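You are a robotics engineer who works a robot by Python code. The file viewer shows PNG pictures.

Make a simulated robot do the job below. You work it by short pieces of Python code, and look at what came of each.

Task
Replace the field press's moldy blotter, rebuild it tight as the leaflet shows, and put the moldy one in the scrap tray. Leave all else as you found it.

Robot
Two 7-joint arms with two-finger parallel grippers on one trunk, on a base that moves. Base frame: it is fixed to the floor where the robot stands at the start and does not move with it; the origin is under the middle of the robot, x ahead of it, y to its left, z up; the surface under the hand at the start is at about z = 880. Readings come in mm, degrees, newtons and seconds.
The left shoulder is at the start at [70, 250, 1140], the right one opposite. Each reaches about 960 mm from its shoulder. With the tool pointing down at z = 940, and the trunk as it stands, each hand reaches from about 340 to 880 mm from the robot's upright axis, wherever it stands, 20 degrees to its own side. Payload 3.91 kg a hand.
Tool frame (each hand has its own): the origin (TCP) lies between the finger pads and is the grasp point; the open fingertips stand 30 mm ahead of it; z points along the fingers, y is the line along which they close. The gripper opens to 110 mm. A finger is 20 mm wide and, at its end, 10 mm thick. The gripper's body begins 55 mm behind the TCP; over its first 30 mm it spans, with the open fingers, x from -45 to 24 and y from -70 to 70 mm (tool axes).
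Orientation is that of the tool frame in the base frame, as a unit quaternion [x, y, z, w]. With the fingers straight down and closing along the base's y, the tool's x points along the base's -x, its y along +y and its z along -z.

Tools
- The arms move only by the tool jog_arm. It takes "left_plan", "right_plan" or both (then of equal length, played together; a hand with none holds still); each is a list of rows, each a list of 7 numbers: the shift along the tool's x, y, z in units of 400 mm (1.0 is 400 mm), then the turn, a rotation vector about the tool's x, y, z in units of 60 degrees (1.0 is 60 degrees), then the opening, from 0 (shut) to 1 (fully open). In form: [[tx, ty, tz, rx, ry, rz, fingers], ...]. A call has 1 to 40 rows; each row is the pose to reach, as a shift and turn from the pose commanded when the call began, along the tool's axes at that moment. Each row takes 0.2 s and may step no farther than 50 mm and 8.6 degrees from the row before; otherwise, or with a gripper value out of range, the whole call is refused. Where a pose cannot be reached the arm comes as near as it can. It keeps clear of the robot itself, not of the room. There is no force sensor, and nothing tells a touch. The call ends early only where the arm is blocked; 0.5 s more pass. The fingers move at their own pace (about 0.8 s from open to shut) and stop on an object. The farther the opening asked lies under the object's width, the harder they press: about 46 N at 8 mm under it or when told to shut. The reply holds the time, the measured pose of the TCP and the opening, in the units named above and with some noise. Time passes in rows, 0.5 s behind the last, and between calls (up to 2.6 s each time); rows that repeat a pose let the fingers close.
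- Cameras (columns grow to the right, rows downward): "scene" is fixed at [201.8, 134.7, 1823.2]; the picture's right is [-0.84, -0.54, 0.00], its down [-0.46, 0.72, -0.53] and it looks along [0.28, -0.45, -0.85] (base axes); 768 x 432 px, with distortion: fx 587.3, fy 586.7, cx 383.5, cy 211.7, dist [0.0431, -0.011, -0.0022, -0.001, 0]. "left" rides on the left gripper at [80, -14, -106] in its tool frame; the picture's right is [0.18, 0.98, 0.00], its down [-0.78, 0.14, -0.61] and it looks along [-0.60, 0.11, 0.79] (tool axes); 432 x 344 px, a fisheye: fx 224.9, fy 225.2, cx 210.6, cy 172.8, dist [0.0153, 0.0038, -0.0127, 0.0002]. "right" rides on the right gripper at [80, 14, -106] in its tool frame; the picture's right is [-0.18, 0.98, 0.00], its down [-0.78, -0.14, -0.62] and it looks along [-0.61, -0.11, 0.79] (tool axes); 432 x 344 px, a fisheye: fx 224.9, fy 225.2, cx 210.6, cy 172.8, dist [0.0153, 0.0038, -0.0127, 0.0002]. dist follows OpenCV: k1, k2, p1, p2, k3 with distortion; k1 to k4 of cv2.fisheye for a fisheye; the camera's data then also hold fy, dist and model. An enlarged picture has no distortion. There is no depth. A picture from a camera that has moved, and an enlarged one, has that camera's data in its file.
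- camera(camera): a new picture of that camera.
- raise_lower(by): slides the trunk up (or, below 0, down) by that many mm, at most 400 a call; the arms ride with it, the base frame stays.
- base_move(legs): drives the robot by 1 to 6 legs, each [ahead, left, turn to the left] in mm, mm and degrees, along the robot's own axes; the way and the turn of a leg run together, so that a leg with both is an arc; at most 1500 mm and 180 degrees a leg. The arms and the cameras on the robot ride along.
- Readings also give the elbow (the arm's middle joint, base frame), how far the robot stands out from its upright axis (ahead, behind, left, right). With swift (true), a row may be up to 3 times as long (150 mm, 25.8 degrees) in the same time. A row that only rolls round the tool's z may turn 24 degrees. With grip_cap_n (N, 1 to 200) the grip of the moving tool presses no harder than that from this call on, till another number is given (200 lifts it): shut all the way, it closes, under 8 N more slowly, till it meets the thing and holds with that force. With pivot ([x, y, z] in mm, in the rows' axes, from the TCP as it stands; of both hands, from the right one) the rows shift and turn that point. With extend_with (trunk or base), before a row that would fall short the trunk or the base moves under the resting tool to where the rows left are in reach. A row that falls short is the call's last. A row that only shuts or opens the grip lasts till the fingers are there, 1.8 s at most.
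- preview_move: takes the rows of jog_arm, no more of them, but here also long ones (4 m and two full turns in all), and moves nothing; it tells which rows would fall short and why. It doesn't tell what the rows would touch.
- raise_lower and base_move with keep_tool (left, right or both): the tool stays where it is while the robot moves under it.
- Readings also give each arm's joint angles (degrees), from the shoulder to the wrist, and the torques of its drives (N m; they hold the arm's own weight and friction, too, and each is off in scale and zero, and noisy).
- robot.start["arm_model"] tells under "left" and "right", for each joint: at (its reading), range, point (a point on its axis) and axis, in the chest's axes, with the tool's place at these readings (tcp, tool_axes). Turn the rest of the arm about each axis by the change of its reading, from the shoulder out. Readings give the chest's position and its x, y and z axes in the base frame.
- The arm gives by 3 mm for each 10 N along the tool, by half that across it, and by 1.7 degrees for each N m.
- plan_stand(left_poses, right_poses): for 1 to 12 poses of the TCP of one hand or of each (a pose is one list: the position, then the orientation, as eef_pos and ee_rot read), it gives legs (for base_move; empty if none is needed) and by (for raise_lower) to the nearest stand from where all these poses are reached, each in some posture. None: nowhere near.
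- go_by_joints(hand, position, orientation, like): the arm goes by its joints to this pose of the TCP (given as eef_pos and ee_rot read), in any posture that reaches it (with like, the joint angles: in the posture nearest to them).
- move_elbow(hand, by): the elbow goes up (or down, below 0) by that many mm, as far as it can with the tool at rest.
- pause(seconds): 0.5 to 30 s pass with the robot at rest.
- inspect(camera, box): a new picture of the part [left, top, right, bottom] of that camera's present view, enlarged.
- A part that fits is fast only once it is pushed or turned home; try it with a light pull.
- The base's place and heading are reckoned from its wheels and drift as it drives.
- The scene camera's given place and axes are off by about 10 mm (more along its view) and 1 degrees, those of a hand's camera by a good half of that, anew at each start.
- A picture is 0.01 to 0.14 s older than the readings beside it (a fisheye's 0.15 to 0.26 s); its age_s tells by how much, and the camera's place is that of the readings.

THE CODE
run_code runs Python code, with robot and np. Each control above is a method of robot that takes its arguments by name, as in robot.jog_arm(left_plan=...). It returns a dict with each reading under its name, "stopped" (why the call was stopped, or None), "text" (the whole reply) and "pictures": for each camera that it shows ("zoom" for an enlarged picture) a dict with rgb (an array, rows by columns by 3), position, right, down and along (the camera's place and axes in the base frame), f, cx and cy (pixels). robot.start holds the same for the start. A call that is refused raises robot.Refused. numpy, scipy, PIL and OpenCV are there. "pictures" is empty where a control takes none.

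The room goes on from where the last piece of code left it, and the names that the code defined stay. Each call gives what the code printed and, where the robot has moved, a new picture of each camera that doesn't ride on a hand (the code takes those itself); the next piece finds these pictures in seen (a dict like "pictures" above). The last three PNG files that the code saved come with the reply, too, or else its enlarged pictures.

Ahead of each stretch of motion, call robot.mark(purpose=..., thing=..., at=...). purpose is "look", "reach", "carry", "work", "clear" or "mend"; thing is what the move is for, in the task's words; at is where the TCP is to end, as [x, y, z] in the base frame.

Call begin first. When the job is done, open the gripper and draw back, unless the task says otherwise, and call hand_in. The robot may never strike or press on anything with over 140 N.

Request:
begin()

```text
The code runs in /workdir/runs/start0.
time_s: 0.0
left_eef_pos: [571.7, -80.9, 1116.4]
left_ee_rot: [0.0, 1.0, 0.002, 0.0]
left_gripper_width: 109.7
left_joint angles: [101.3, 5.0, -79.6, 78.9, -81.0, 103.1, -104.0]
left_joint torques: [25.88, 1.99, 9.0, -1.95, -0.22, 0.09, 0.09]
left_elbow: [462.3, 263.6, 1220.3]
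right_eef_pos: [403.5, -447.6, 1159.2]
right_ee_rot: [0.0, 1.0, 0.0, -0.001]
right_gripper_width: 109.9
right_joint angles: [128.1, 81.6, -95.8, 116.9, -69.5, 115.4, -140.3]
right_joint torques: [13.74, -9.94, 9.75, -2.28, 0.03, 0.02, -0.02]
right_elbow: [135.1, -643.5, 1187.0]
trunk travel left (down, up): [-575.0, 365.0]
robot x, y, heading: [0.8, 0.7, 0.1]
stands out: [620.0, 290.0, 335.0, 718.0]
chest position: [3.6, -3.3, 1139.7]
chest axes: [[1.0, 0.0, -0.0034], [0.0, 1.0, 0.002], [0.0034, -0.002, 1.0]]
at 0 s; pictures: scene
```

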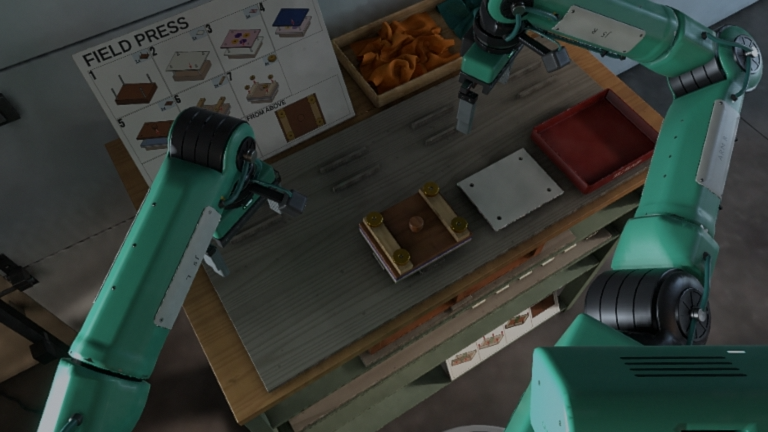

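```python
from PIL import Image
import cv2
print(robot.start.keys())
print(robot.start['text'] if 'text' in robot.start else '')
print(robot.start['arm_model'])
def save(p,name,gain=1.0,scale=1):
    im=p['rgb'].astype(float)
    im=255*(im/255)**(1/gain)
    im=Image.fromarray(np.clip(im,0,255).astype(np.uint8))
    if scale!=1: im=im.resize((int(im.width*scale),int(im.height*scale)),Image.LANCZOS)
    im.save(name)
r=robot.inspect(camera='scene',box=[60,0,370,190]); z1=r['pictures']['zoom']; save(z1,'leaf.png',1.4)
print({k:(v if k!='rgb' else v.shape) for k,v in z1.items()})
r=robot.inspect(camera='scene',box=[340,160,490,290]); z2=r['pictures']['zoom']; save(z2,'press.png',1.6)
r=robot.camera(camera='left'); pl=r['pictures']['left']; save(pl,'left.png',1.3,2)
print({k:(v if k!='rgb' else v.shape) for k,v in pl.items()})
```

```text
dict_keys(['stopped', 'text', 'time_s', 'left_eef_pos', 'left_ee_rot', 'left_gripper_width', 'left_joint angles', 'left_joint torques', 'left_elbow', 'right_eef_pos', 'right_ee_rot', 'right_gripper_width', 'right_joint angles', 'right_joint torques', 'right_elbow', 'trunk travel left (down, up)', 'robot x, y, heading', 'stands out', 'chest position', 'chest axes', 'pictures', 'arm_model'])
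time_s: 0.0
left_eef_pos: [571.7, -80.9, 1116.4]
left_ee_rot: [0.0, 1.0, 0.002, 0.0]
left_gripper_width: 109.7
left_joint angles: [101.3, 5.0, -79.6, 78.9, -81.0, 103.1, -104.0]
left_joint torques: [25.88, 1.99, 9.0, -1.95, -0.22, 0.09, 0.09]
left_elbow: [462.3, 263.6, 1220.3]
right_eef_pos: [403.5, -447.6, 1159.2]
right_ee_rot: [0.0, 1.0, 0.0, -0.001]
right_gripper_width: 109.9
right_joint angles: [128.1, 81.6, -95.8, 116.9, -69.5, 115.4, -140.3]
right_joint torques: [13.74, -9.94, 9.75, -2.28, 0.03, 0.02, -0.02]
right_elbow: [135.1, -643.5, 1187.0]
trunk travel left (down, up): [-575.0, 365.0]
robot x, y, heading: [0.8, 0.7, 0.1]
stands out: [620.0, 290.0, 335.0, 718.0]
chest position: [3.6, -3.3, 1139.7]
chest axes: [[1.0, 0.0, -0.0034], [0.0, 1.0, 0.002], [0.0034, -0.002, 1.0]]
{'left': {'at': [101.28, 5.0, -79.58, 78.92, -81.04, 103.1, -104.03], 'range': [[-66.0, 170.0], [-23.0, 147.0], [-147.0, 147.0], [2.0, 144.0], [-164.0, 164.0], [-115.0, 115.0], [-172.0, 172.0]], 'point': [[66.1, 176.7, 0.2], [66.1, 252.3, 0.1], [183.2, 262.8, 23.8], [457.5, 267.7, 83.2], [504.3, 161.4, 113.7], [563.4, -76.2, 171.7], [563.7, -76.4, 116.7]], 'axis': [[0.0, -1.0, 0.002], [-0.199, 0.0019, 0.98], [-0.9763, -0.0876, -0.1981], [0.2112, -0.1822, -0.9603], [-0.2348, 0.9443, -0.2307], [0.9701, 0.2425, 0.0051], [-0.006, 0.0029, 1.0]], 'slides': [False, False, False, False, False, False, False], 'tcp': [564.5, -76.7, -18.3], 'tool_axes': [[-1.0, -0.0001, -0.006], [-0.0001, 1.0, -0.0029], [0.006, -0.0029, -1.0]]}, 'right': {'at': [128.11, 81.56, -95.84, 116.87, -69.46, 115.37, -140.34], 'range': [[-66.0, 170.0], [-23.0, 147.0], [-147.0, 147.0], [2.0, 144.0], [-164.0, 164.0], [-115.0, 115.0], [-172.0, 172.0]], 'point': [[66.1, -172.1, 0.9], [66.1, -247.7, 1.1], [79.9, -366.4, 12.2], [128.8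, -640.4, 48.8], [220.5, -588.3, 106.3], [394.8, -442.8, 214.6], [395.2, -443.0, 159.6]], 'axis': [[0.0, -1.0, 0.002], [0.6199, -0.0016, -0.7846], [0.1151, -0.989, 0.0929], [-0.5378, 0.0166, 0.8429], [0.693, 0.5782, 0.4307], [-0.6384, 0.7697, -0.0062], [0.0059, -0.0032, -1.0]], 'slides': [False, False, False, False, False, False, False], 'tcp': [396.0, -443.4, 24.6], 'tool_axes': [[-1.0, -0.0001, -0.0059], [-0.0001, 1.0, -0.0032], [0.0059, -0.0032, -1.0]]}}
{'position': array([ 201.8,  134.7, 1823.2]), 'right': array([-0.8434, -0.5372,  0.    ]), 'down': array([-0.4558,  0.7156, -0.5293]), 'along': array([ 0.2844, -0.4465, -0.8484]), 'f': 1350.9, 'cx': 766.3, 'cy': 483.6, 'age_s': 0.089, 'rgb': (435, 768, 3)}
{'position': array([ 492.9,  -97.4, 1222.4]), 'right': array([-1.786e-01,  9.840e-01,  6.000e-04]), 'down': array([0.776 , 0.1405, 0.6149]), 'along': array([ 0.605 ,  0.1102, -0.7886]), 'f': 224.9, 'cx': 210.6, 'cy': 172.8, 'fy': 225.2, 'dist': array([ 0.0153,  0.0038, -0.0127,  0.0002]), 'model': 'fisheye', 'age_s': 0.213, 'rgb': (344, 432, 3)}
at 0 s; pictures: leaf.png, press.png, left.png
```

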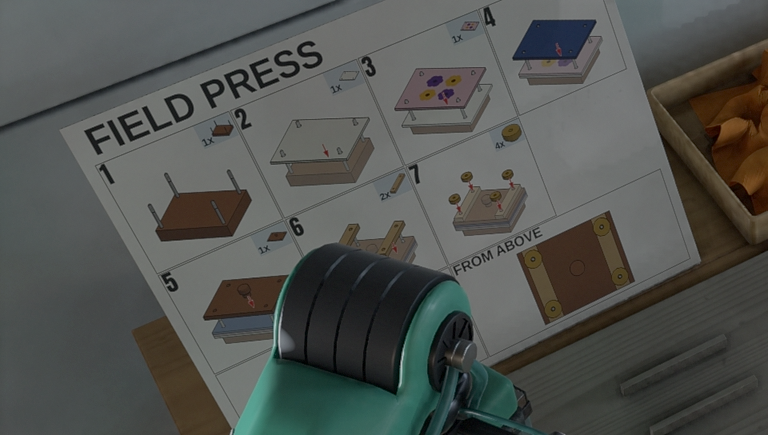

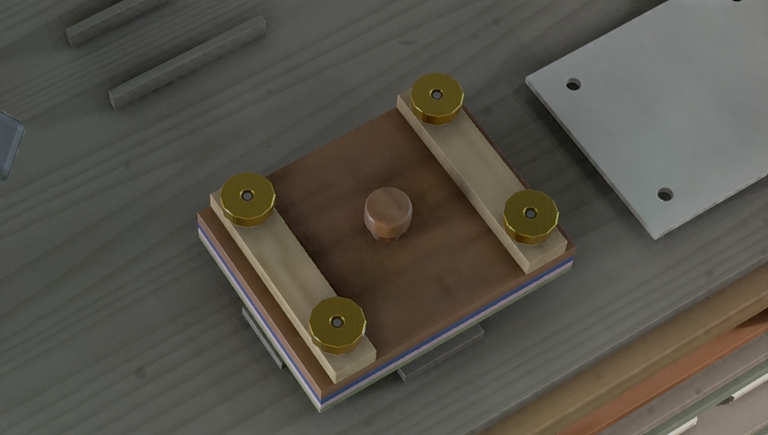

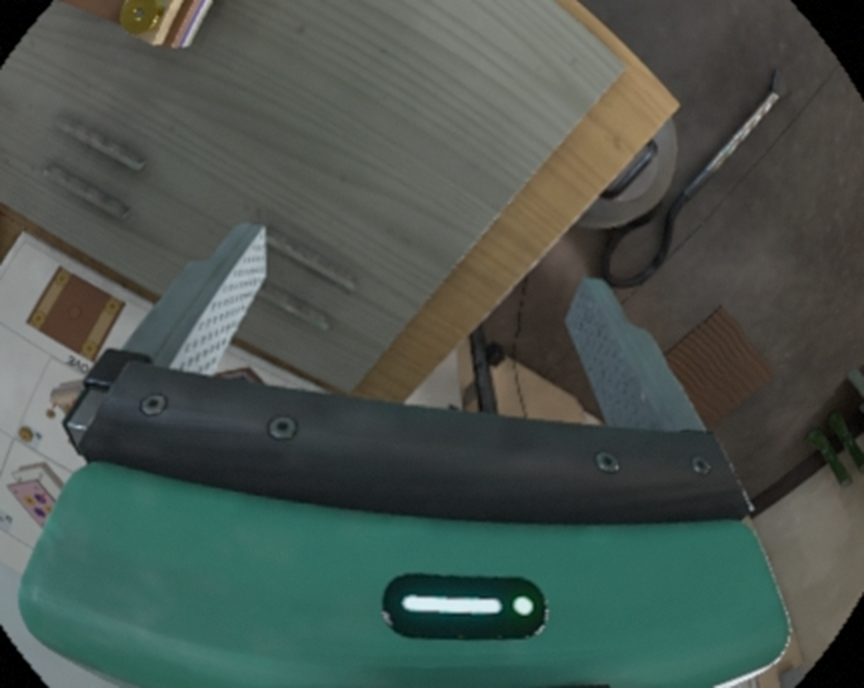

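```python
r=robot.inspect(camera='scene',box=[150,20,280,100]); save(r['pictures']['zoom'],'a.png',1.5)
r=robot.inspect(camera='scene',box=[225,0,355,150]); save(r['pictures']['zoom'],'b.png',1.5)
r=robot.camera(camera='right'); pr=r['pictures']['right']; save(pr,'right.png',1.3,2)
```

```text
at 0 s; pictures: a.png, b.png, right.png
```

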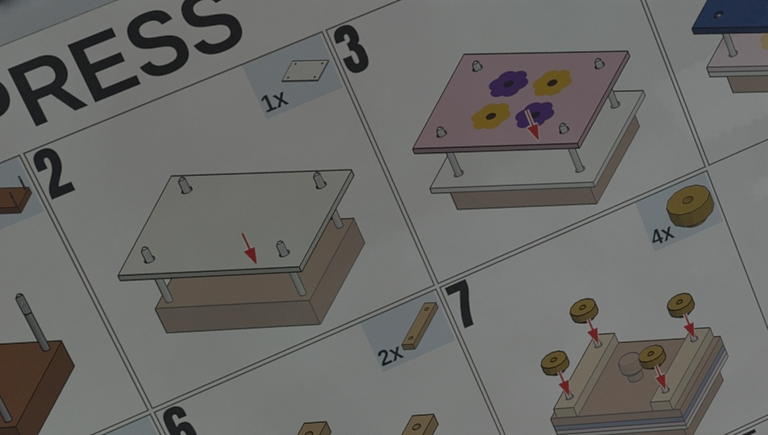

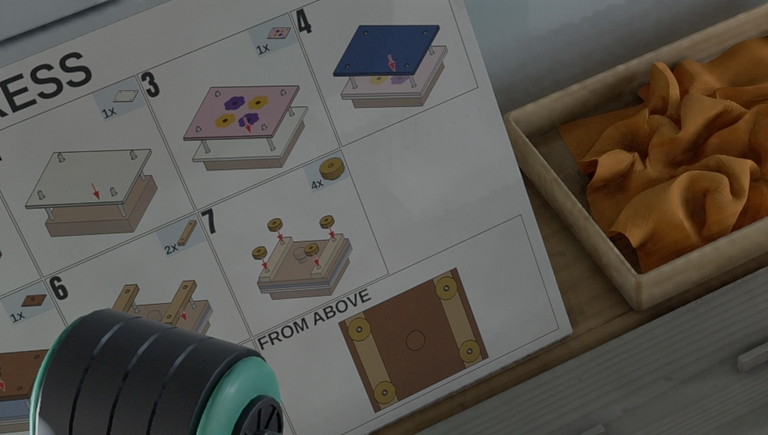

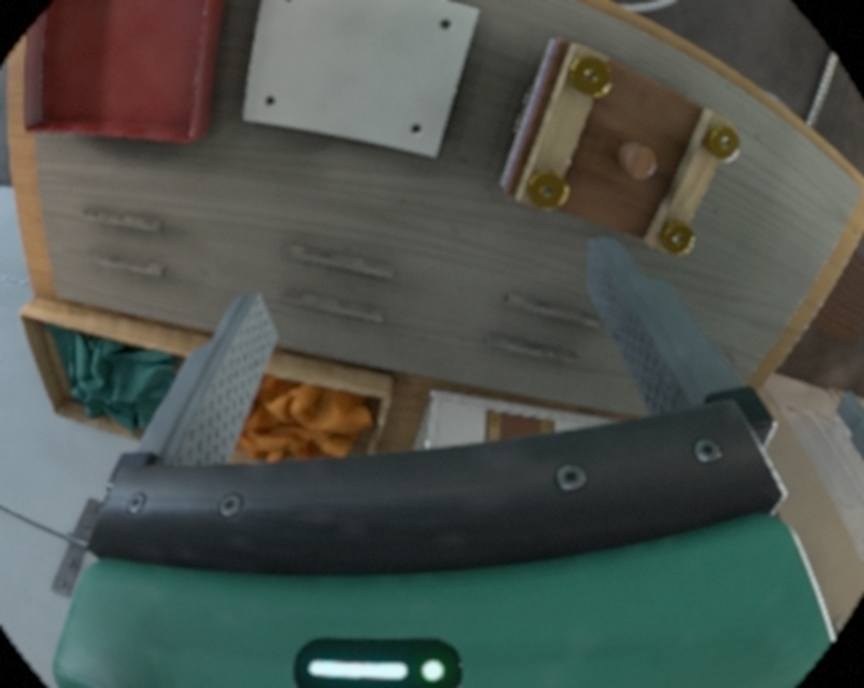

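```python
r=robot.inspect(camera='scene',box=[352,200,432,290]); za=r['pictures']['zoom']; save(za,'a.png',1.8)
r=robot.inspect(camera='scene',box=[400,175,480,265]); zb=r['pictures']['zoom']; save(zb,'b.png',1.8)
r=robot.inspect(camera='scene',box=[440,60,680,240]); zc=r['pictures']['zoom']; save(zc,'c.png',1.6)
for z in (za,zb,zc): print({k:(v if k!='rgb' else v.shape) for k,v in z.items()})
print(robot.start['pictures']['scene'].keys())
```

```text
{'position': array([ 201.8,  134.7, 1823.2]), 'right': array([-0.8434, -0.5372,  0.    ]), 'down': array([-0.4558,  0.7156, -0.5293]), 'along': array([ 0.2844, -0.4465, -0.8484]), 'f': 2837.8, 'cx': 342.9, 'cy': 56.4, 'age_s': 0.089, 'rgb': (435, 768, 3)}
{'position': array([ 201.8,  134.7, 1823.2]), 'right': array([-0.8434, -0.5372,  0.    ]), 'down': array([-0.4558,  0.7156, -0.5293]), 'along': array([ 0.2844, -0.4465, -0.8484]), 'f': 2837.8, 'cx': 111.0, 'cy': 177.2, 'age_s': 0.089, 'rgb': (435, 768, 3)}
{'position': array([ 201.8,  134.7, 1823.2]), 'right': array([-0.8434, -0.5372,  0.    ]), 'down': array([-0.4558,  0.7156, -0.5293]), 'along': array([ 0.2844, -0.4465, -0.8484]), 'f': 1423.4, 'cx': -40.6, 'cy': 366.1, 'age_s': 0.089, 'rgb': (435, 768, 3)}
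dict_keys(['position', 'right', 'down', 'along', 'f', 'cx', 'cy', 'fy', 'dist', 'model', 'age_s', 'rgb'])
at 0 s; pictures: a.png, b.png, c.png
```

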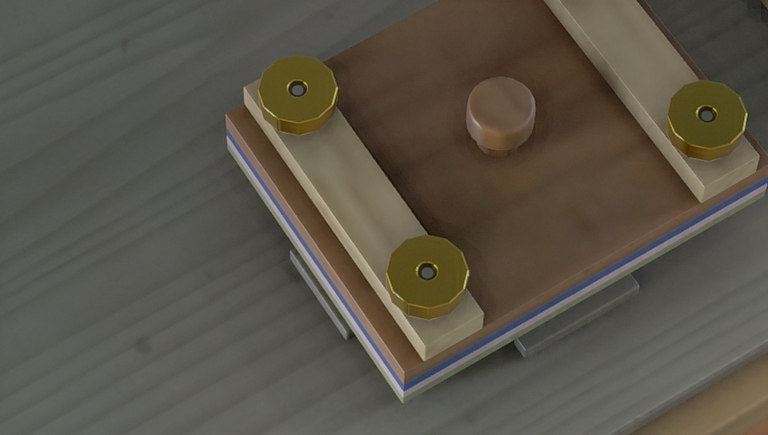

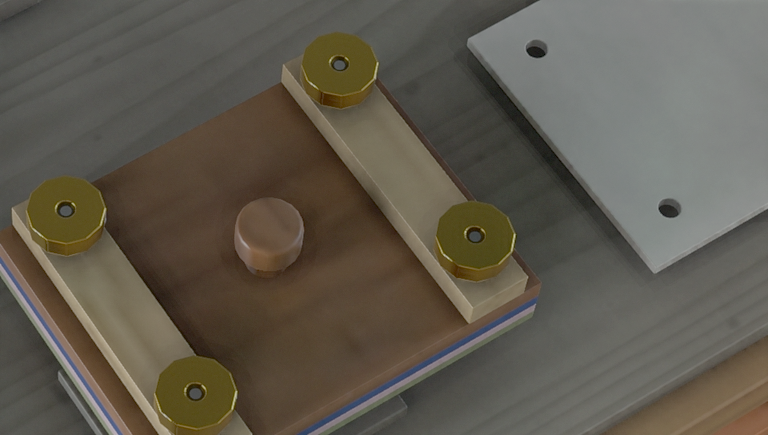

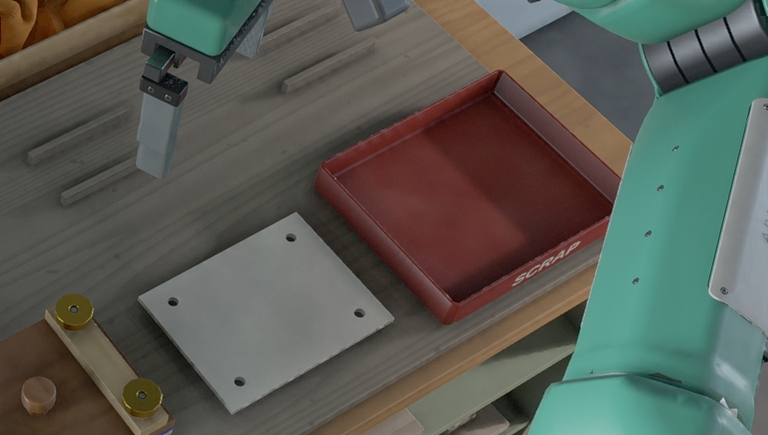

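```python
from scipy.spatial.transform import Rotation as R
def ray(p,u,v):
    if p.get('model')=='fisheye':
        K=np.array([[p['f'],0,p['cx']],[0,p['fy'],p['cy']],[0,0,1.]])
        x,y=cv2.fisheye.undistortPoints(np.array([[[u,v]]],float),K,np.array(p['dist'],float))[0,0]
    elif 'dist' in p:
        K=np.array([[p['f'],0,p['cx']],[0,p['fy'],p['cy']],[0,0,1.]])
        x,y=cv2.undistortPoints(np.array([[[u,v]]],float),K,np.array(p['dist'],float))[0,0]
    else:
        x=(u-p['cx'])/p['f']; y=(v-p['cy'])/p['f']
    d=x*np.array(p['right'])+y*np.array(p['down'])+np.array(p['along'])
    return np.array(p['position'],float),d/np.linalg.norm(d)
def onz(p,u,v,z):
    o,d=ray(p,u,v); return o+d*(z-o[2])/d[2]
def proj(p,X):
    X=np.atleast_2d(np.array(X,float))-np.array(p['position'])
    c=np.stack([X@np.array(p['right']),X@np.array(p['down']),X@np.array(p['along'])],1)
    if p.get('model')=='fisheye':
        r=np.hypot(c[:,0],c[:,1]); th=np.arctan2(r,c[:,2]); k=p['dist']
        td=th*(1+k[0]*th**2+k[1]*th**4+k[2]*th**6+k[3]*th**8)
        return np.stack([p['f']*td*c[:,0]/r+p['cx'],p['fy']*td*c[:,1]/r+p['cy']],1)
    if 'dist' in p:
        K=np.array([[p['f'],0,p['cx']],[0,p['fy'],p['cy']],[0,0,1.]])
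        return cv2.projectPoints(c,np.zeros(3),np.zeros(3),K,np.array(p['dist'],float))[0][:,0]
    return np.stack([p['f']*c[:,0]/c[:,2]+p['cx'],p['f']*c[:,1]/c[:,2]+p['cy']],1)
def tri(*obs):
    A=np.zeros((3,3));b=np.zeros(3);rs=[]
    for p,u,v in obs:
        o,d=ray(p,u,v); M=np.eye(3)-np.outer(d,d); A+=M; b+=M@o; rs.append((o,M))
    X=np.linalg.solve(A,b)
    return X,[round(float(np.linalg.norm(M@(X-o))),1) for o,M in rs]
np.set_printoptions(precision=1,suppress=True)
ps=robot.start['pictures']['scene']
# nuts
print(tri((za,297,89),(pr,676/2,237/2)))
print(tri((za,427,272),(pr,722/2,141/2),(pl,141/2,14/2)))
print(tri((zb,339,64),(pr,548/2,190/2)))
print(tri((zb,474,236),(pr,591/2,76/2)))
print('fresh holes')
print(tri((zc,173,301),(pr,416/2,128/2)))
print(tri((zc,239,381),(pr,445/2,24/2)))
print(tri((zc,291,237),(pr,270/2,100/2)))
for z in (880,):
  for nm,u,v in [('tbl corner',268,390),('rail',319,172),('rail',365,151),('rail',333,189),('rail',378,168),('tray',587,191),('tray',533,134),('tray',608,91)]:
    print(nm,onz(ps,u,v,z))
r=robot.inspect(camera='right',box=[230,0,390,140]); zr=r['pictures']['zoom']; save(zr,'a.png',1.3)
r=robot.inspect(camera='left',box=[0,0,160,120]); zl=r['pictures']['zoom']; save(zl,'b.png',1.3)
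r=robot.inspect(camera='right',box=[0,0,250,170]); zr2=r['pictures']['zoom']; save(zr2,'c.png',1.3)
for z in (zr,zl,zr2): print({k:(v if k!='rgb' else v.shape) for k,v in z.items()})
```

```text
(array([ 474.3, -276.2,  999.4]), [9.4, 9.4])
(array([ 431.6, -245.8,  982.9]), [18.0, 34.8, 49.9])
(array([ 425.3, -373.2, 1009. ]), [7.3, 7.3])
(array([ 355.9, -341.1, 1006.2]), [4.6, 4.6])
fresh holes
(array([ 382. , -445.6,  968.5]), [5.0, 5.0])
(array([ 314.8, -415.7,  961. ]), [2.1, 2.1])
(array([ 335.7, -526. ,  992.6]), [0.3, 0.3])
tbl corner [493.   18.1 880. ]
rail [ 675.  -371.3  880. ]
rail [ 627.3 -463.7  880. ]
rail [ 628.4 -352.9  880. ]
rail [ 582.1 -442.1  880. ]
tray [ 212.3 -611.7  880. ]
tray [ 359.8 -685.5  880. ]
tray [ 274.6 -879.3  880. ]
{'position': array([ 324.6, -433.1, 1263.8]), 'right': array([ 0.2,  1. , -0. ]), 'down': array([ 0.8, -0.1,  0.6]), 'along': array([ 0.6, -0.1, -0.8]), 'f': 320.8, 'cx': -28.1, 'cy': 460.6, 'age_s': 0.253, 'rgb': (432, 432, 3)}
{'position': array([ 492.9,  -97.4, 1222.4]), 'right': array([-0.2,  1. ,  0. ]), 'down': array([0.8, 0.1, 0.6]), 'along': array([ 0.6,  0.1, -0.8]), 'f': 226.0, 'cx': 484.4, 'cy': 484.4, 'age_s': 0.213, 'rgb': (432, 432, 3)}
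{'position': array([ 324.6, -433.1, 1263.8]), 'right': array([ 0.2,  1. , -0. ]), 'down': array([ 0.8, -0.1,  0.6]), 'along': array([ 0.6, -0.1, -0.8]), 'f': 182.6, 'cx': 391.5, 'cy': 391.5, 'age_s': 0.253, 'rgb': (432, 432, 3)}
at 0 s; pictures: a.png, b.png, c.png
```

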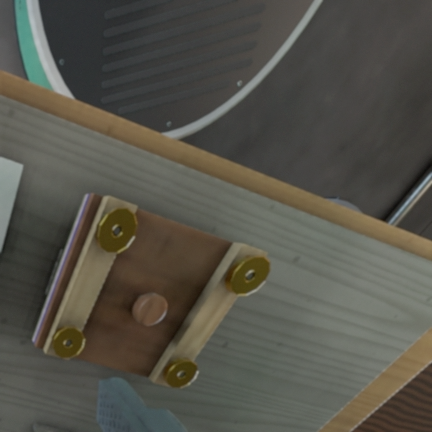

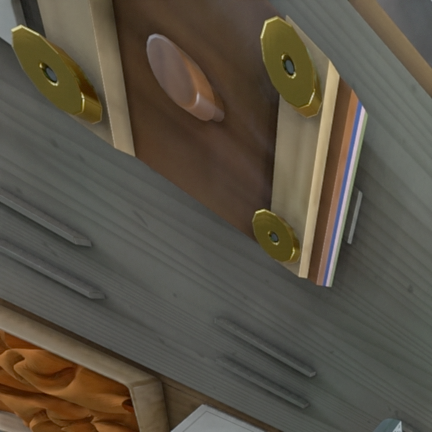

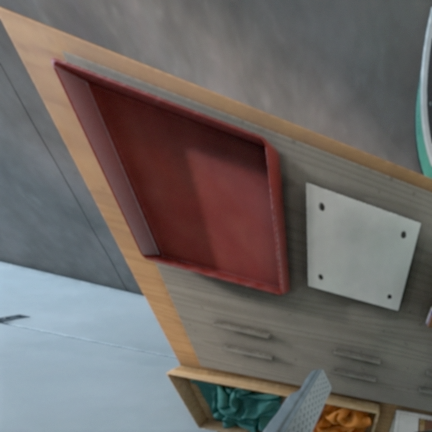

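```python
print('FL',tri((za,297,89),(zr,181,374),(zl,274,237)))
print('NL',tri((za,427,272),(zr,250,274),(zl,289,65)))
print('FR',tri((zb,339,64),(zr,68,342)))
print('NR',tri((zb,474,236),(zr,117,230)))
print('FL',tri((zr,181,374),(zl,274,237)))
print('NL',tri((zr,250,274),(zl,289,65)))
print('?',tri((zr,117,230),(zl,52,72)))
print('?',tri((zr,68,342),(zl,52,72)))
for z in (930,940,950,960):
    P=[onz(za,297,89,z),onz(za,427,272,z),onz(zb,474,236,z),onz(zb,339,64,z)]
    print(z,np.array(P).round(1).tolist(),[round(np.linalg.norm(P[i]-P[i-1]),1) for i in range(4)])
    P=[onz(zr,181,374,z),onz(zr,250,274,z),onz(zr,117,230,z),onz(zr,68,342,z)]
    print(z,np.array(P).round(1).tolist(),[round(np.linalg.norm(P[i]-P[i-1]),1) for i in range(4)])
    print(onz(zl,274,237,z),onz(zl,289,65,z),onz(zl,52,72,z))
```

```text
FL (array([ 479.8, -268.4,  985.6]), [17.2, 6.7, 13.1])
NL (array([ 405.9, -234. ,  986.3]), [15.3, 7.4, 12.6])
FR (array([ 425.4, -373.4, 1008.5]), [7.4, 7.4])
NR (array([ 355.7, -341. , 1006.3]), [4.8, 4.8])
FL (array([ 479.4, -260.1,  974.2]), [0.3, 0.3])
NL (array([ 403.5, -225.4,  974. ]), [2.0, 2.0])
? (array([ 393.7, -342.6,  981.5]), [41.4, 41.4])
? (array([ 431.2, -364.5,  970.8]), [0.1, 0.1])
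930 [[507.9, -314.4, 930.0], [427.7, -275.5, 930.0], [375.4, -385.4, 930.0], [455.3, -424.8, 930.0]] [np.float64(122.3), np.float64(89.1), np.float64(121.7), np.float64(89.1)]
930 [[502.6, -233.6, 930.0], [413.4, -192.7, 930.0], [358.7, -314.7, 930.0], [446.1, -355.0, 930.0]] [np.float64(133.9), np.float64(98.1), np.float64(133.7), np.float64(96.3)]
[ 477.3 -289.3  930. ] [ 389.8 -249.1  930. ] [ 421.1 -407.7  930. ]
940 [[504.4, -309.3, 940.0], [425.2, -270.9, 940.0], [373.5, -379.6, 940.0], [452.5, -418.5, 940.0]] [np.float64(120.9), np.float64(88.1), np.float64(120.4), np.float64(88.1)]
940 [[497.3, -239.6, 940.0], [410.8, -199.9, 940.0], [357.6, -318.2, 940.0], [442.5, -357.3, 940.0]] [np.float64(129.9), np.float64(95.2), np.float64(129.7), np.float64(93.4)]
[ 477.8 -282.7  940. ] [ 393.3 -243.9  940. ] [ 423.6 -397.1  940. ]
950 [[501.0, -304.3, 950.0], [422.7, -266.3, 950.0], [371.6, -373.7, 950.0], [449.7, -412.3, 950.0]] [np.float64(119.6), np.float64(87.1), np.float64(119.0), np.float64(87.1)]
950 [[492.0, -245.6, 950.0], [408.1, -207.1, 950.0], [356.6, -321.8, 950.0], [438.8, -359.6, 950.0]] [np.float64(125.8), np.float64(92.3), np.float64(125.7), np.float64(90.5)]
[ 478.3 -276.2  950. ] [ 396.8 -238.7  950. ] [ 426.  -386.5  950. ]
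960 [[497.6, -299.3, 960.0], [420.1, -261.7, 960.0], [369.6, -367.9, 960.0], [446.8, -406.0, 960.0]] [np.float64(118.2), np.float64(86.1), np.float64(117.6), np.float64(86.1)]
960 [[486.6, -251.6, 960.0], [405.5, -214.3, 960.0], [355.6, -325.3, 960.0], [435.2, -362.0, 960.0]] [np.float64(121.8), np.float64(89.3), np.float64(121.7), np.float64(87.6)]
[ 478.9 -269.6  960. ] [ 400.4 -233.5  960. ] [ 428.5 -375.9  960. ]
at 0 s; pictures: none, as the robot has not moved
```

```python
for z in (950,):
    P=[onz(za,226,114,z),onz(za,405,378,z),onz(zb,541,284,z)]
    print(np.array(P),np.linalg.norm(P[0]-P[1]),np.linalg.norm(P[2]-P[1]))
for z in (895,910):
    P=[onz(zc,*q,z) for q in [(138,298),(297,212),(393,319),(231,413)]]
    H=[onz(zc,*q,z) for q in [(173,301),(291,237),(359,313),(239,381)]]
    print([round(np.linalg.norm(P[i]-P[i-1]),1) for i in range(4)],[round(np.linalg.norm(H[i]-H[i-1]),1) for i in range(4)])
r=robot.inspect(camera='scene',box=[440,70,510,140]); save(r['pictures']['zoom'],'a.png',1.6)
r=robot.inspect(camera='left',box=[70,100,160,190]); zf=r['pictures']['zoom']; save(zf,'b.png',1.3,2)
r=robot.inspect(camera='scene',box=[190,170,320,285]); save(r['pictures']['zoom'],'c.png',1.6)
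```

```text
[[ 516.8 -281.9  950. ]
 [ 407.8 -227.9  950. ]
 [ 342.  -369.1  950. ]] 121.61858346976288 155.79071089416905
[np.float64(122.7), np.float64(161.6), np.float64(122.9), np.float64(160.3)] [np.float64(86.5), np.float64(119.3), np.float64(86.9), np.float64(118.8)]
[np.float64(120.7), np.float64(159.0), np.float64(121.0), np.float64(157.7)] [np.float64(85.1), np.float64(117.4), np.float64(85.5), np.float64(116.9)]
at 0 s; pictures: a.png, b.png, c.png
```

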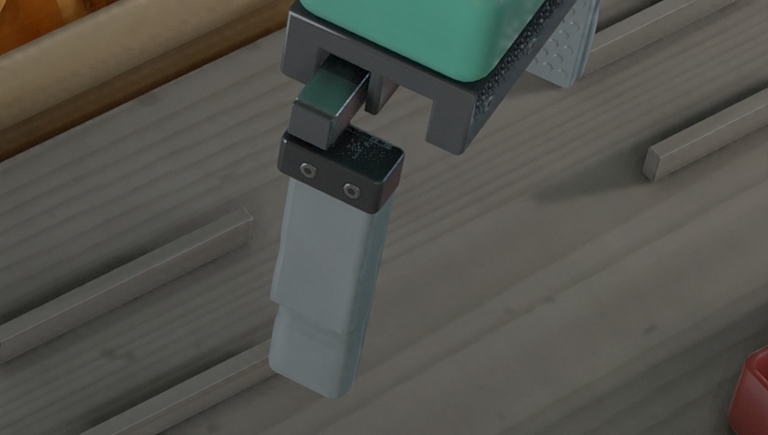

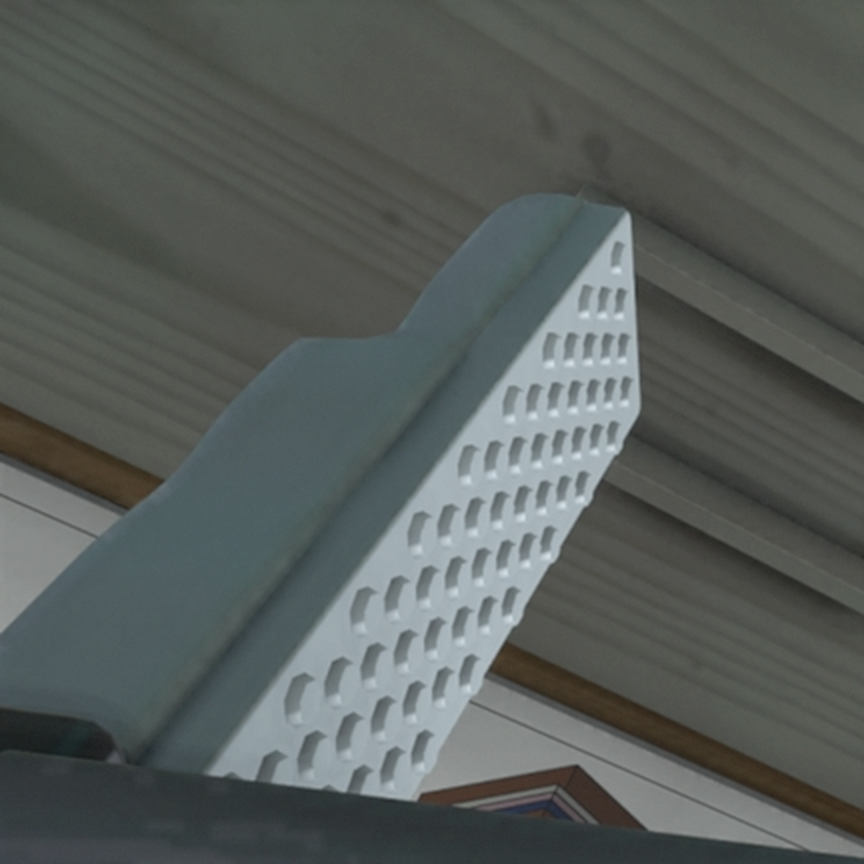

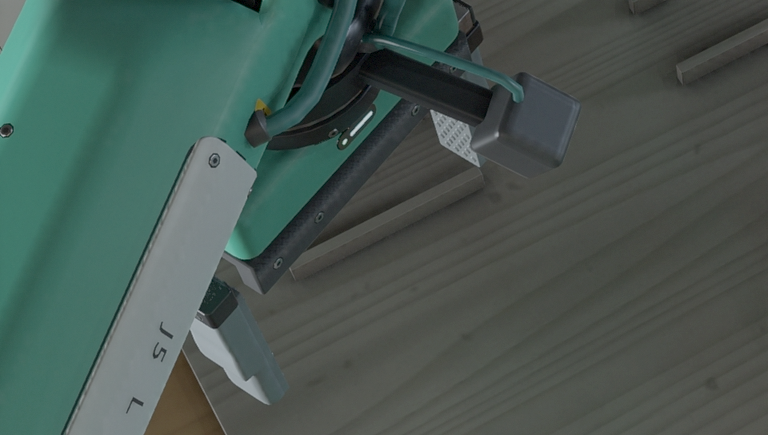

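```python
r=robot.inspect(camera='left',box=[10,45,90,125]); zl3=r['pictures']['zoom']; save(zl3,'a.png',1.3,2)
r=robot.inspect(camera='right',box=[230,120,310,200]); zr3=r['pictures']['zoom']; save(zr3,'b.png',1.3,2)
r=robot.inspect(camera='left',box=[50,0,120,50]); zl4=r['pictures']['zoom']; save(zl4,'c.png',1.3,2)
```

```text
at 0 s; pictures: a.png, b.png, c.png
```

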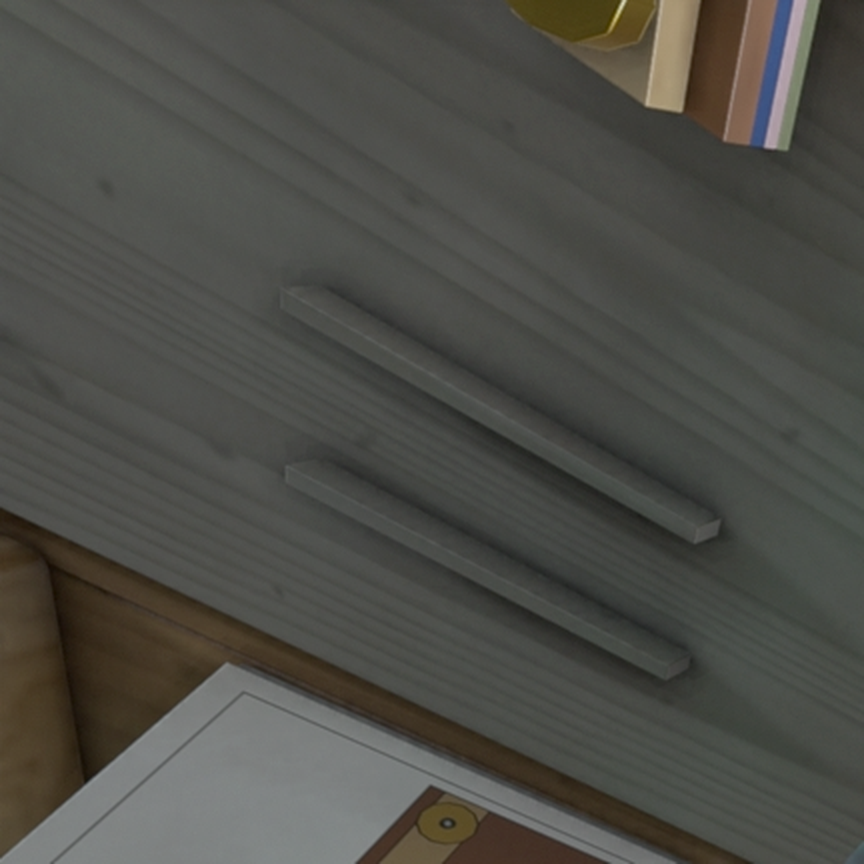

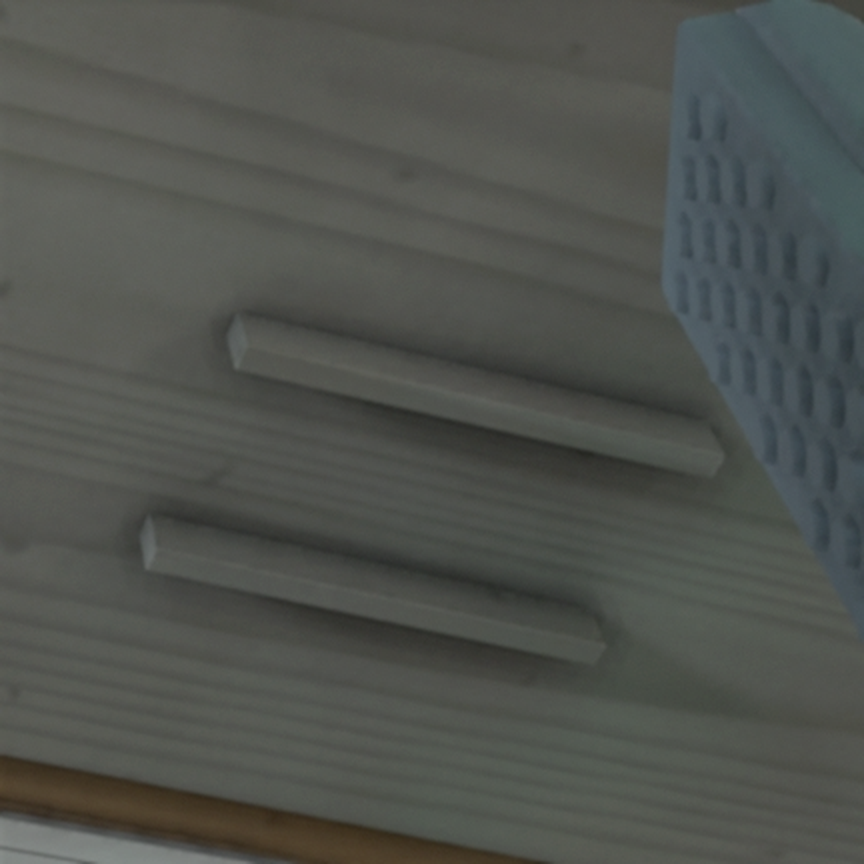

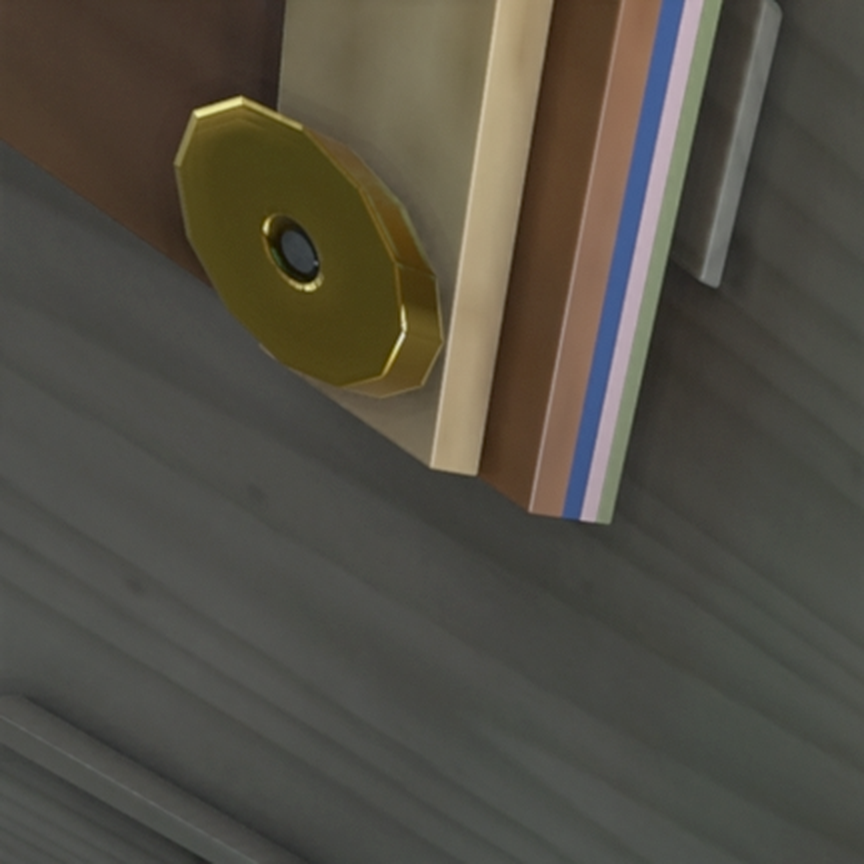

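```python
# rail far-top corners
for a,b in [((282,306),(238,369)),((695,544),(715,475)),((286,478),(149,570)),((666,680),(597,664))]:
    print(tri((zl3,a[0]/2,a[1]/2),(zr3,b[0]/2,b[1]/2)))
print('bottom', tri((zl3,720/2,520/2),(zr3,707/2,422/2)),tri((zl3,303/2,284/2),(zr3,239/2,313/2)))
# layer heights at FL corner
c=onz(zl4,530/2,511/2,952)
def zline(p,u,v,xy):
    o,d=ray(p,u,v); t=np.dot(xy[:2]-o[:2],d[:2])/np.dot(d[:2],d[:2]); return (o+t*d)[2]
print(c,[round(zline(zl4,u/2,v/2,c),1) for u,v in [(530,511),(563,517),(580,520),(596,522),(611,524)]])
c=onz(zl4,431/2,465/2,962);print(c,[round(zline(zl4,u/2,v/2,c),1) for u,v in [(431,465),(477,474)]])
c=onz(zl4,384/2,377/2,973);print(c,[round(zline(zl4,u/2,v/2,c),1) for u,v in [(384,377),(424,386)]])
print(np.linalg.norm(onz(zl4,177/2,166/2,974)-onz(zl4,405/2,331/2,974)))
ang=np.radians(-24.7); U=np.array([np.cos(ang),np.sin(ang),0]);V=np.array([-np.sin(ang),np.cos(ang),0]); C=np.array([417.4,-295,0])
def T(X): X=np.array(X)-C; return np.array([X@U,X@V,X[2]])
print('fresh',[T(onz(pr,u/2,v/2,912)) for u,v in [(416,128),(445,24),(270,100)]])
print('rails',[T(onz(pr,u/2,v/2,900)) for u,v in [(505,300),(595,322),(485,343),(575,360),(293,255),(392,275),(285,298),(382,320),(85,215),(160,228),(92,262),(163,274)]])
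print('rails L',[T(onz(pl,u/2,v/2,900)) for u,v in [(268,240),(355,288),(262,290),(328,328)]])
print('tray',[T(onz(zr2,u,v,925)) for u,v in [(55,62),(272,143),(287,294),(143,257)]])
print('table edge',[T(onz(zr,u,v,890)) for u,v in [(30,105),(200,168),(400,245)]], [T(onz(zr,u,v,880)) for u,v in [(0,72),(200,148),(400,226)]])
print('mat corners', T(onz(pl,625/2,70/2,890)),T(onz(pl,353/2,392/2,890)),T(onz(pr,50/2,298/2,890)))
print('robot',T([0,0,0]))
```

```text
(array([ 560.1, -392.5,  911.4]), [1.2, 1.2])
(array([ 600.3, -302.4,  913.7]), [0.6, 0.6])
(array([ 604.3, -413. ,  911.9]), [1.9, 1.9])
(array([ 644.8, -323.2,  913.9]), [1.2, 1.2])
bottom (array([ 595.8, -300.7,  902.3]), [0.5, 0.5]) (array([ 554.4, -391. ,  903.4]), [0.2, 0.2])
[ 503.2 -248.4  952. ] [np.float64(952.0), np.float64(942.6), np.float64(937.4), np.float64(932.3), np.float64(927.4)]
[ 499.9 -256.4  962. ] [np.float64(962.0), np.float64(950.6)]
[ 490.8 -253.4  973. ] [np.float64(973.0), np.float64(964.2)]
27.070879927827715
fresh [array([  36.3, -152.1,  912. ]), array([ -47.3, -152.2,  912. ]), array([  36.5, -267.9,  912. ])]
rails [array([173.3, -29.1, 900. ]), array([172.4,  72.8, 900. ]), array([227.6, -30.6, 900. ]), array([224.3,  74.5, 900. ]), array([ 175.2, -233.4,  900. ]), array([ 174.5, -139.9,  900. ]), array([ 223.9, -236.7,  900. ]), array([ 226.2, -138.6,  900. ]), array([ 171., -465.,  900.]), array([ 172.4, -370.9,  900. ]), array([ 226.4, -463.3,  900. ]), array([ 224.2, -370.3,  900. ])]
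rails L [array([174.4, 192.4, 900. ]), array([173.7, 275.1, 900. ]), array([220.9, 207.7, 900. ]), array([223.3, 275.6, 900. ])]
tray [array([ -83.9, -519.3,  925. ]), array([ -85.1, -320.5,  925. ]), array([  73.6, -317.6,  925. ]), array([  75.4, -521.6,  925. ])]
table edge [array([-102.3, -136.4,  890. ]), array([-104.5,   18.9,  890. ]), array([-105.7,  243.8,  890. ])] [array([-115. , -164.6,  880. ]), array([-117.5,   15.2,  880. ]), array([-119.5,  238.8,  880. ])]
mat corners [-95.4 335.7 890. ] [288.2 336.9 890. ] [ 298.3 -554.9  890. ]
robot [-502.5   93.6    0. ]
at 0 s; pictures: none, as the robot has not moved
```

```python
from scipy.optimize import least_squares
AM=robot.start['arm_model']
def fk(h,q):
    m=AM[h]; Rm=np.eye(3); t=np.zeros(3); pts=[]
    for i in range(7):
        a=np.array(m['axis'][i]); a=a/np.linalg.norm(a); p=np.array(m['point'][i])
        pts.append(Rm@p+t)
        Ri=R.from_rotvec(a*np.radians(q[i]-m['at'][i])).as_matrix()
        t=Rm@(p-Ri@p)+t; Rm=Rm@Ri
    return Rm@np.array(m['tcp'])+t, Rm@np.array(m['tool_axes']).T, pts
def Rdown(yaw):
    # yaw: heading of tool x (deg)
    c,s=np.cos(np.radians(yaw)),np.sin(np.radians(yaw))
    x=np.array([c,s,0]); z=np.array([0,0,-1.]); return np.stack([x,np.cross(z,x),z],1)
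def ik(h,p,Rt,q0,elz=None):
    lo,hi=np.array(AM[h]['range']).T
    def f(q):
        P,Rm,pts=fk(h,q)
        return np.r_[P-p,200*R.from_matrix(Rm@Rt.T).as_rotvec(),0.003*(q-q0)[:6],[0 if elz is None else 0.05*(pts[3][2]-elz)]]
    s=least_squares(f,np.clip(q0,lo+.01,hi-.01),bounds=(lo,hi)); return s.x,np.linalg.norm(s.fun[:6]),fk(h,s.x)[2][3]
for ru,rv,ch in [(-530,-100,1140),(-530,-100,1240)]:
  print(ru,rv,ch)
  for h,sg in (('left',1),('right',-1)):
    q0=np.array(AM[h]['at'])
    for nm,(u,v,z) in dict(press=(0,88*sg,965),presshi=(0,88*sg,1030),rest=(190,20+88*sg,940),fresh=(-5,-210+88*sg,938),tray=(-5,-420+88*sg,950),nutN=(-42,58*sg,995),nutF=(42,58*sg,995)).items():
        q,e,el=ik(h,np.array([u-ru,v-rv,z-ch]),Rdown(90*sg),q0,elz=0)
        print(h,nm,q,round(e,1),el)
r=robot.camera(camera='right'); print({k:v for k,v in r.items() if k not in('pictures',)})
```

```text
-530 -100 1140
left press [ 134.7   23.9 -147.   124.6  -92.2   42.1 -172. ] 77.4 [340.  405.  249.1]
left presshi [  91.5   40.4  -79.6  118.   -90.   103.5 -172. ] 89.7 [383.  496.7  12.6]
left rest [ 121.6   21.  -147.    99.1 -102.1   36.9 -172. ] 126.5 [395.7 385.6 184.4]
left fresh [  98.7   14.7 -102.2  104.1  -90.5   78.8 -172. ] 41.8 [453.9 334.8  56.2]
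left tray [  94.3  -12.4  -95.6   75.8  -90.2   82.7 -172. ] 44.8 [451.4 146.9  28.8]
left nutN [  97.5   39.7  -91.8  123.8  -90.2   92.8 -172. ] 63.8 [384.  492.2  41.7]
left nutF [ 123.    30.1 -126.8  116.7  -90.6   62.1 -172. ] 91.6 [368.9 439.2 183.7]
right press [  97.7   17.2  -97.2  105.   -90.4   83.8 -172. ] 46.7 [ 450.8 -346.7   52.1]
right presshi [  91.6   16.5  -80.4  103.   -90.1  100.  -172. ] 49.2 [ 454.9 -342.8   17. ]
right rest [ 109.6    4.5 -124.9   82.9  -90.3   53.2 -172. ] 113.8 [ 446.3 -262.7  126.1]
right fresh [ 130.9   26.5 -147.   124.6  -95.8   43.4 -172. ] 71.9 [ 350.7 -415.8  227.3]
right tray [ 129.    54.3 -147.   126.6 -113.6   65.  -172. ] 140.3 [ 264.4 -565.9  141.9]
right nutN [  90.9   13.7  -84.5  105.4  -90.1   95.7 -172. ] 27.0 [ 459.4 -323.    10.4]
right nutF [  98.2   12.8  -94.    96.7  -90.3   86.2 -172. ] 62.9 [ 456.6 -317.1   57.2]
-530 -100 1240
left press [ 121.    24.  -147.   119.4  -99.8   41.1 -172. ] 56.4 [391.1 405.1 177.3]
left presshi [ 129.9   24.  -147.   123.1  -94.8   41.9 -172. ] 69.2 [359.6 405.4 225.4]
left rest [ 110.8   20.2 -147.    93.6 -107.5   34.1 -172. ] 111.2 [426.1 380.4 119.9]
left fresh [ 102.5    8.  -122.4  101.7  -90.7   57.9 -172. ] 34.4 [457.  291.7  77.3]
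left tray [  92.   -14.8 -108.8   74.1  -90.1   70.1 -172. ] 42.7 [447.8 131.6   8.6]
left nutN [ 127.2   19.7 -147.   124.8  -92.7   38.8 -172. ] 44.7 [378.2 377.6 217.4]
left nutF [ 124.1   18.3 -147.   114.7  -95.1   38.1 -172. ] 70.0 [392.3 367.7 201.6]
right press [ 103.8   11.3 -119.7  103.9  -90.7   60.9 -172. ] 39.0 [ 452.5 -308.7   87.2]
right presshi [ 100.6   15.9 -105.8  105.2  -90.5   75.3 -172. ] 44.3 [ 450.3 -338.4   69. ]
right rest [ 106.2   -2.1 -138.3   79.5  -90.2   39.2 -172. ] 103.1 [ 453.4 -219.9   99.5]
right fresh [ 117.1   26.3 -147.   118.7 -103.6   41.7 -172. ] 52.8 [ 396.7 -414.8  153.5]
right tray [ 115.    54.6 -147.   121.3 -124.7   57.  -172. ] 119.8 [ 290.9 -567.4   88.9]
right nutN [  97.5   11.9 -106.8  105.6  -90.7   73.6 -172. ] 23.5 [ 458.7 -311.2   48.6]
right nutF [ 102.8    8.9 -114.7   97.   -90.5   65.4 -172. ] 55.5 [ 455.9 -291.6   82.3]
{'stopped': None, 'text': 'taken', 'taken': ''}
at 0 s; pictures: none, as the robot has not moved
```

```python
for ru,rv,ch in [(-560,-170,1140)]:
  print(ru,rv,ch)
  for h,sg in (('left',1),('right',-1)):
    q0=np.array([85,15,-75,95,-85,100,150.])
    for nm,(u,v,z) in dict(press=(0,88*sg,965),presshi=(0,88*sg,1030),rest2=(190,20+88*sg,940),rest3=(190,-190+88*sg,940),fresh=(-5,-210+88*sg,938),tray=(-5,-420+88*sg,950),nutN=(-42,58*sg,995),nutF=(42,58*sg,995)).items():
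        q,e,el=ik(h,np.array([u-ru,v-rv,z-ch]),Rdown(90*sg),q0,elz=0)
        print(h,nm,q,round(e,1),el)
print([T(onz(ps,u,v,0)) for u,v in [(767,100),(767,340),(660,230),(560,340),(480,430)]])
print([T(onz(zr,u,v,250)) for u,v in [(60,95),(170,137),(250,95),(320,0),(20,30)]])
r=robot.inspect(camera='right',box=[0,0,120,120]); save(r['pictures']['zoom'],'a.png',1.5,2)
r=robot.inspect(camera='right',box=[100,0,330,60]); zb2=r['pictures']['zoom']; save(zb2,'b.png',1.5,2)
r=robot.inspect(camera='scene',box=[380,100,768,432]); save(r['pictures']['zoom'],'c.png',1.7)
```

```text
-560 -170 1140
left press [ 89.7  51.  -87.7 106.4 -89.5  92.3 145.3] 0.0 [333.1 550.7  -0. ]
left presshi [ 88.9  49.7 -76.8 105.2 -87.3 102.3 145.6] 0.0 [339.4 544.9  -0. ]
left rest2 [ 90.   31.3 -92.1  60.9 -89.   88.4 119.5] 0.0 [418.2 443.   -0. ]
left rest3 [ 89.9  10.1 -92.2  52.6 -88.6  88.4 132.4] 0.0 [463.3 302.8  -0. ]
left fresh [ 89.9  24.4 -92.   99.2 -90.2  88.2 164.8] 0.0 [438.5 399.6  -0. ]
left tray [ 89.8  -5.1 -90.1  73.6 -90.   90.  168.7] 0.0 [462.7 196.9  -0. ]
left nutN [ 89.3  50.4 -82.4 113.8 -87.4  96.9 153.5] 0.0 [336.3 547.9  -0. ]
left nutF [ 89.4  43.5 -82.8  97.5 -89.4  97.  144. ] 0.0 [369.8 513.3  -0. ]
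right press [ 89.5   6.9 -87.5  85.3 -90.5  92.4 168.3] 0.0 [ 465.6 -276.    -0. ]
right presshi [ 89.    5.6 -77.   84.1 -92.1 102.6 168.1] 0.0 [ 466.2 -267.5    0. ]
right rest2 [ 90.1 -19.5 -97.6  15.9 -82.5  88.1 125.3] 0.0 [436.6 -95.4  -0.2]
right rest3 [ 89.7  15.4 -91.7  56.3 -89.   88.4 130.8] 0.0 [ 457.1 -334.7   -0. ]
right fresh [ 89.6  35.8 -91.7 104.5 -90.5  88.2 158.8] 0.0 [ 402.3 -465.4   -0. ]
right tray [ 89.3  60.6 -89.5 105.8 -90.2  90.  135.2] 0.0 [ 280.  -586.4   -0. ]
right nutN [ 105.4    2.8 -101.7   88.3  -73.6   79.9  172. ] 2.0 [ 453.  -247.6  104.6]
right nutF [ 89.3   0.3 -82.2  71.9 -92.9  97.1 161.5] 0.0 [ 466.3 -229.9   -0. ]
[array([  182.9, -1918.9,     0. ]), array([ -485.3, -1078.6,     0. ]), array([  -18.5, -1101.6,     0. ]), array([-134.8, -528.7,    0. ]), array([-214.9, -143. ,    0. ])]
[array([-261.6,  -32.4,  250. ]), array([-265.1,  232.7,  250. ]), array([-362.9,  357.9,  250. ]), array([-496.8,  393.5,  250. ]), array([-321. , -143.6,  250. ])]
at 0 s; pictures: a.png, b.png, c.png
```

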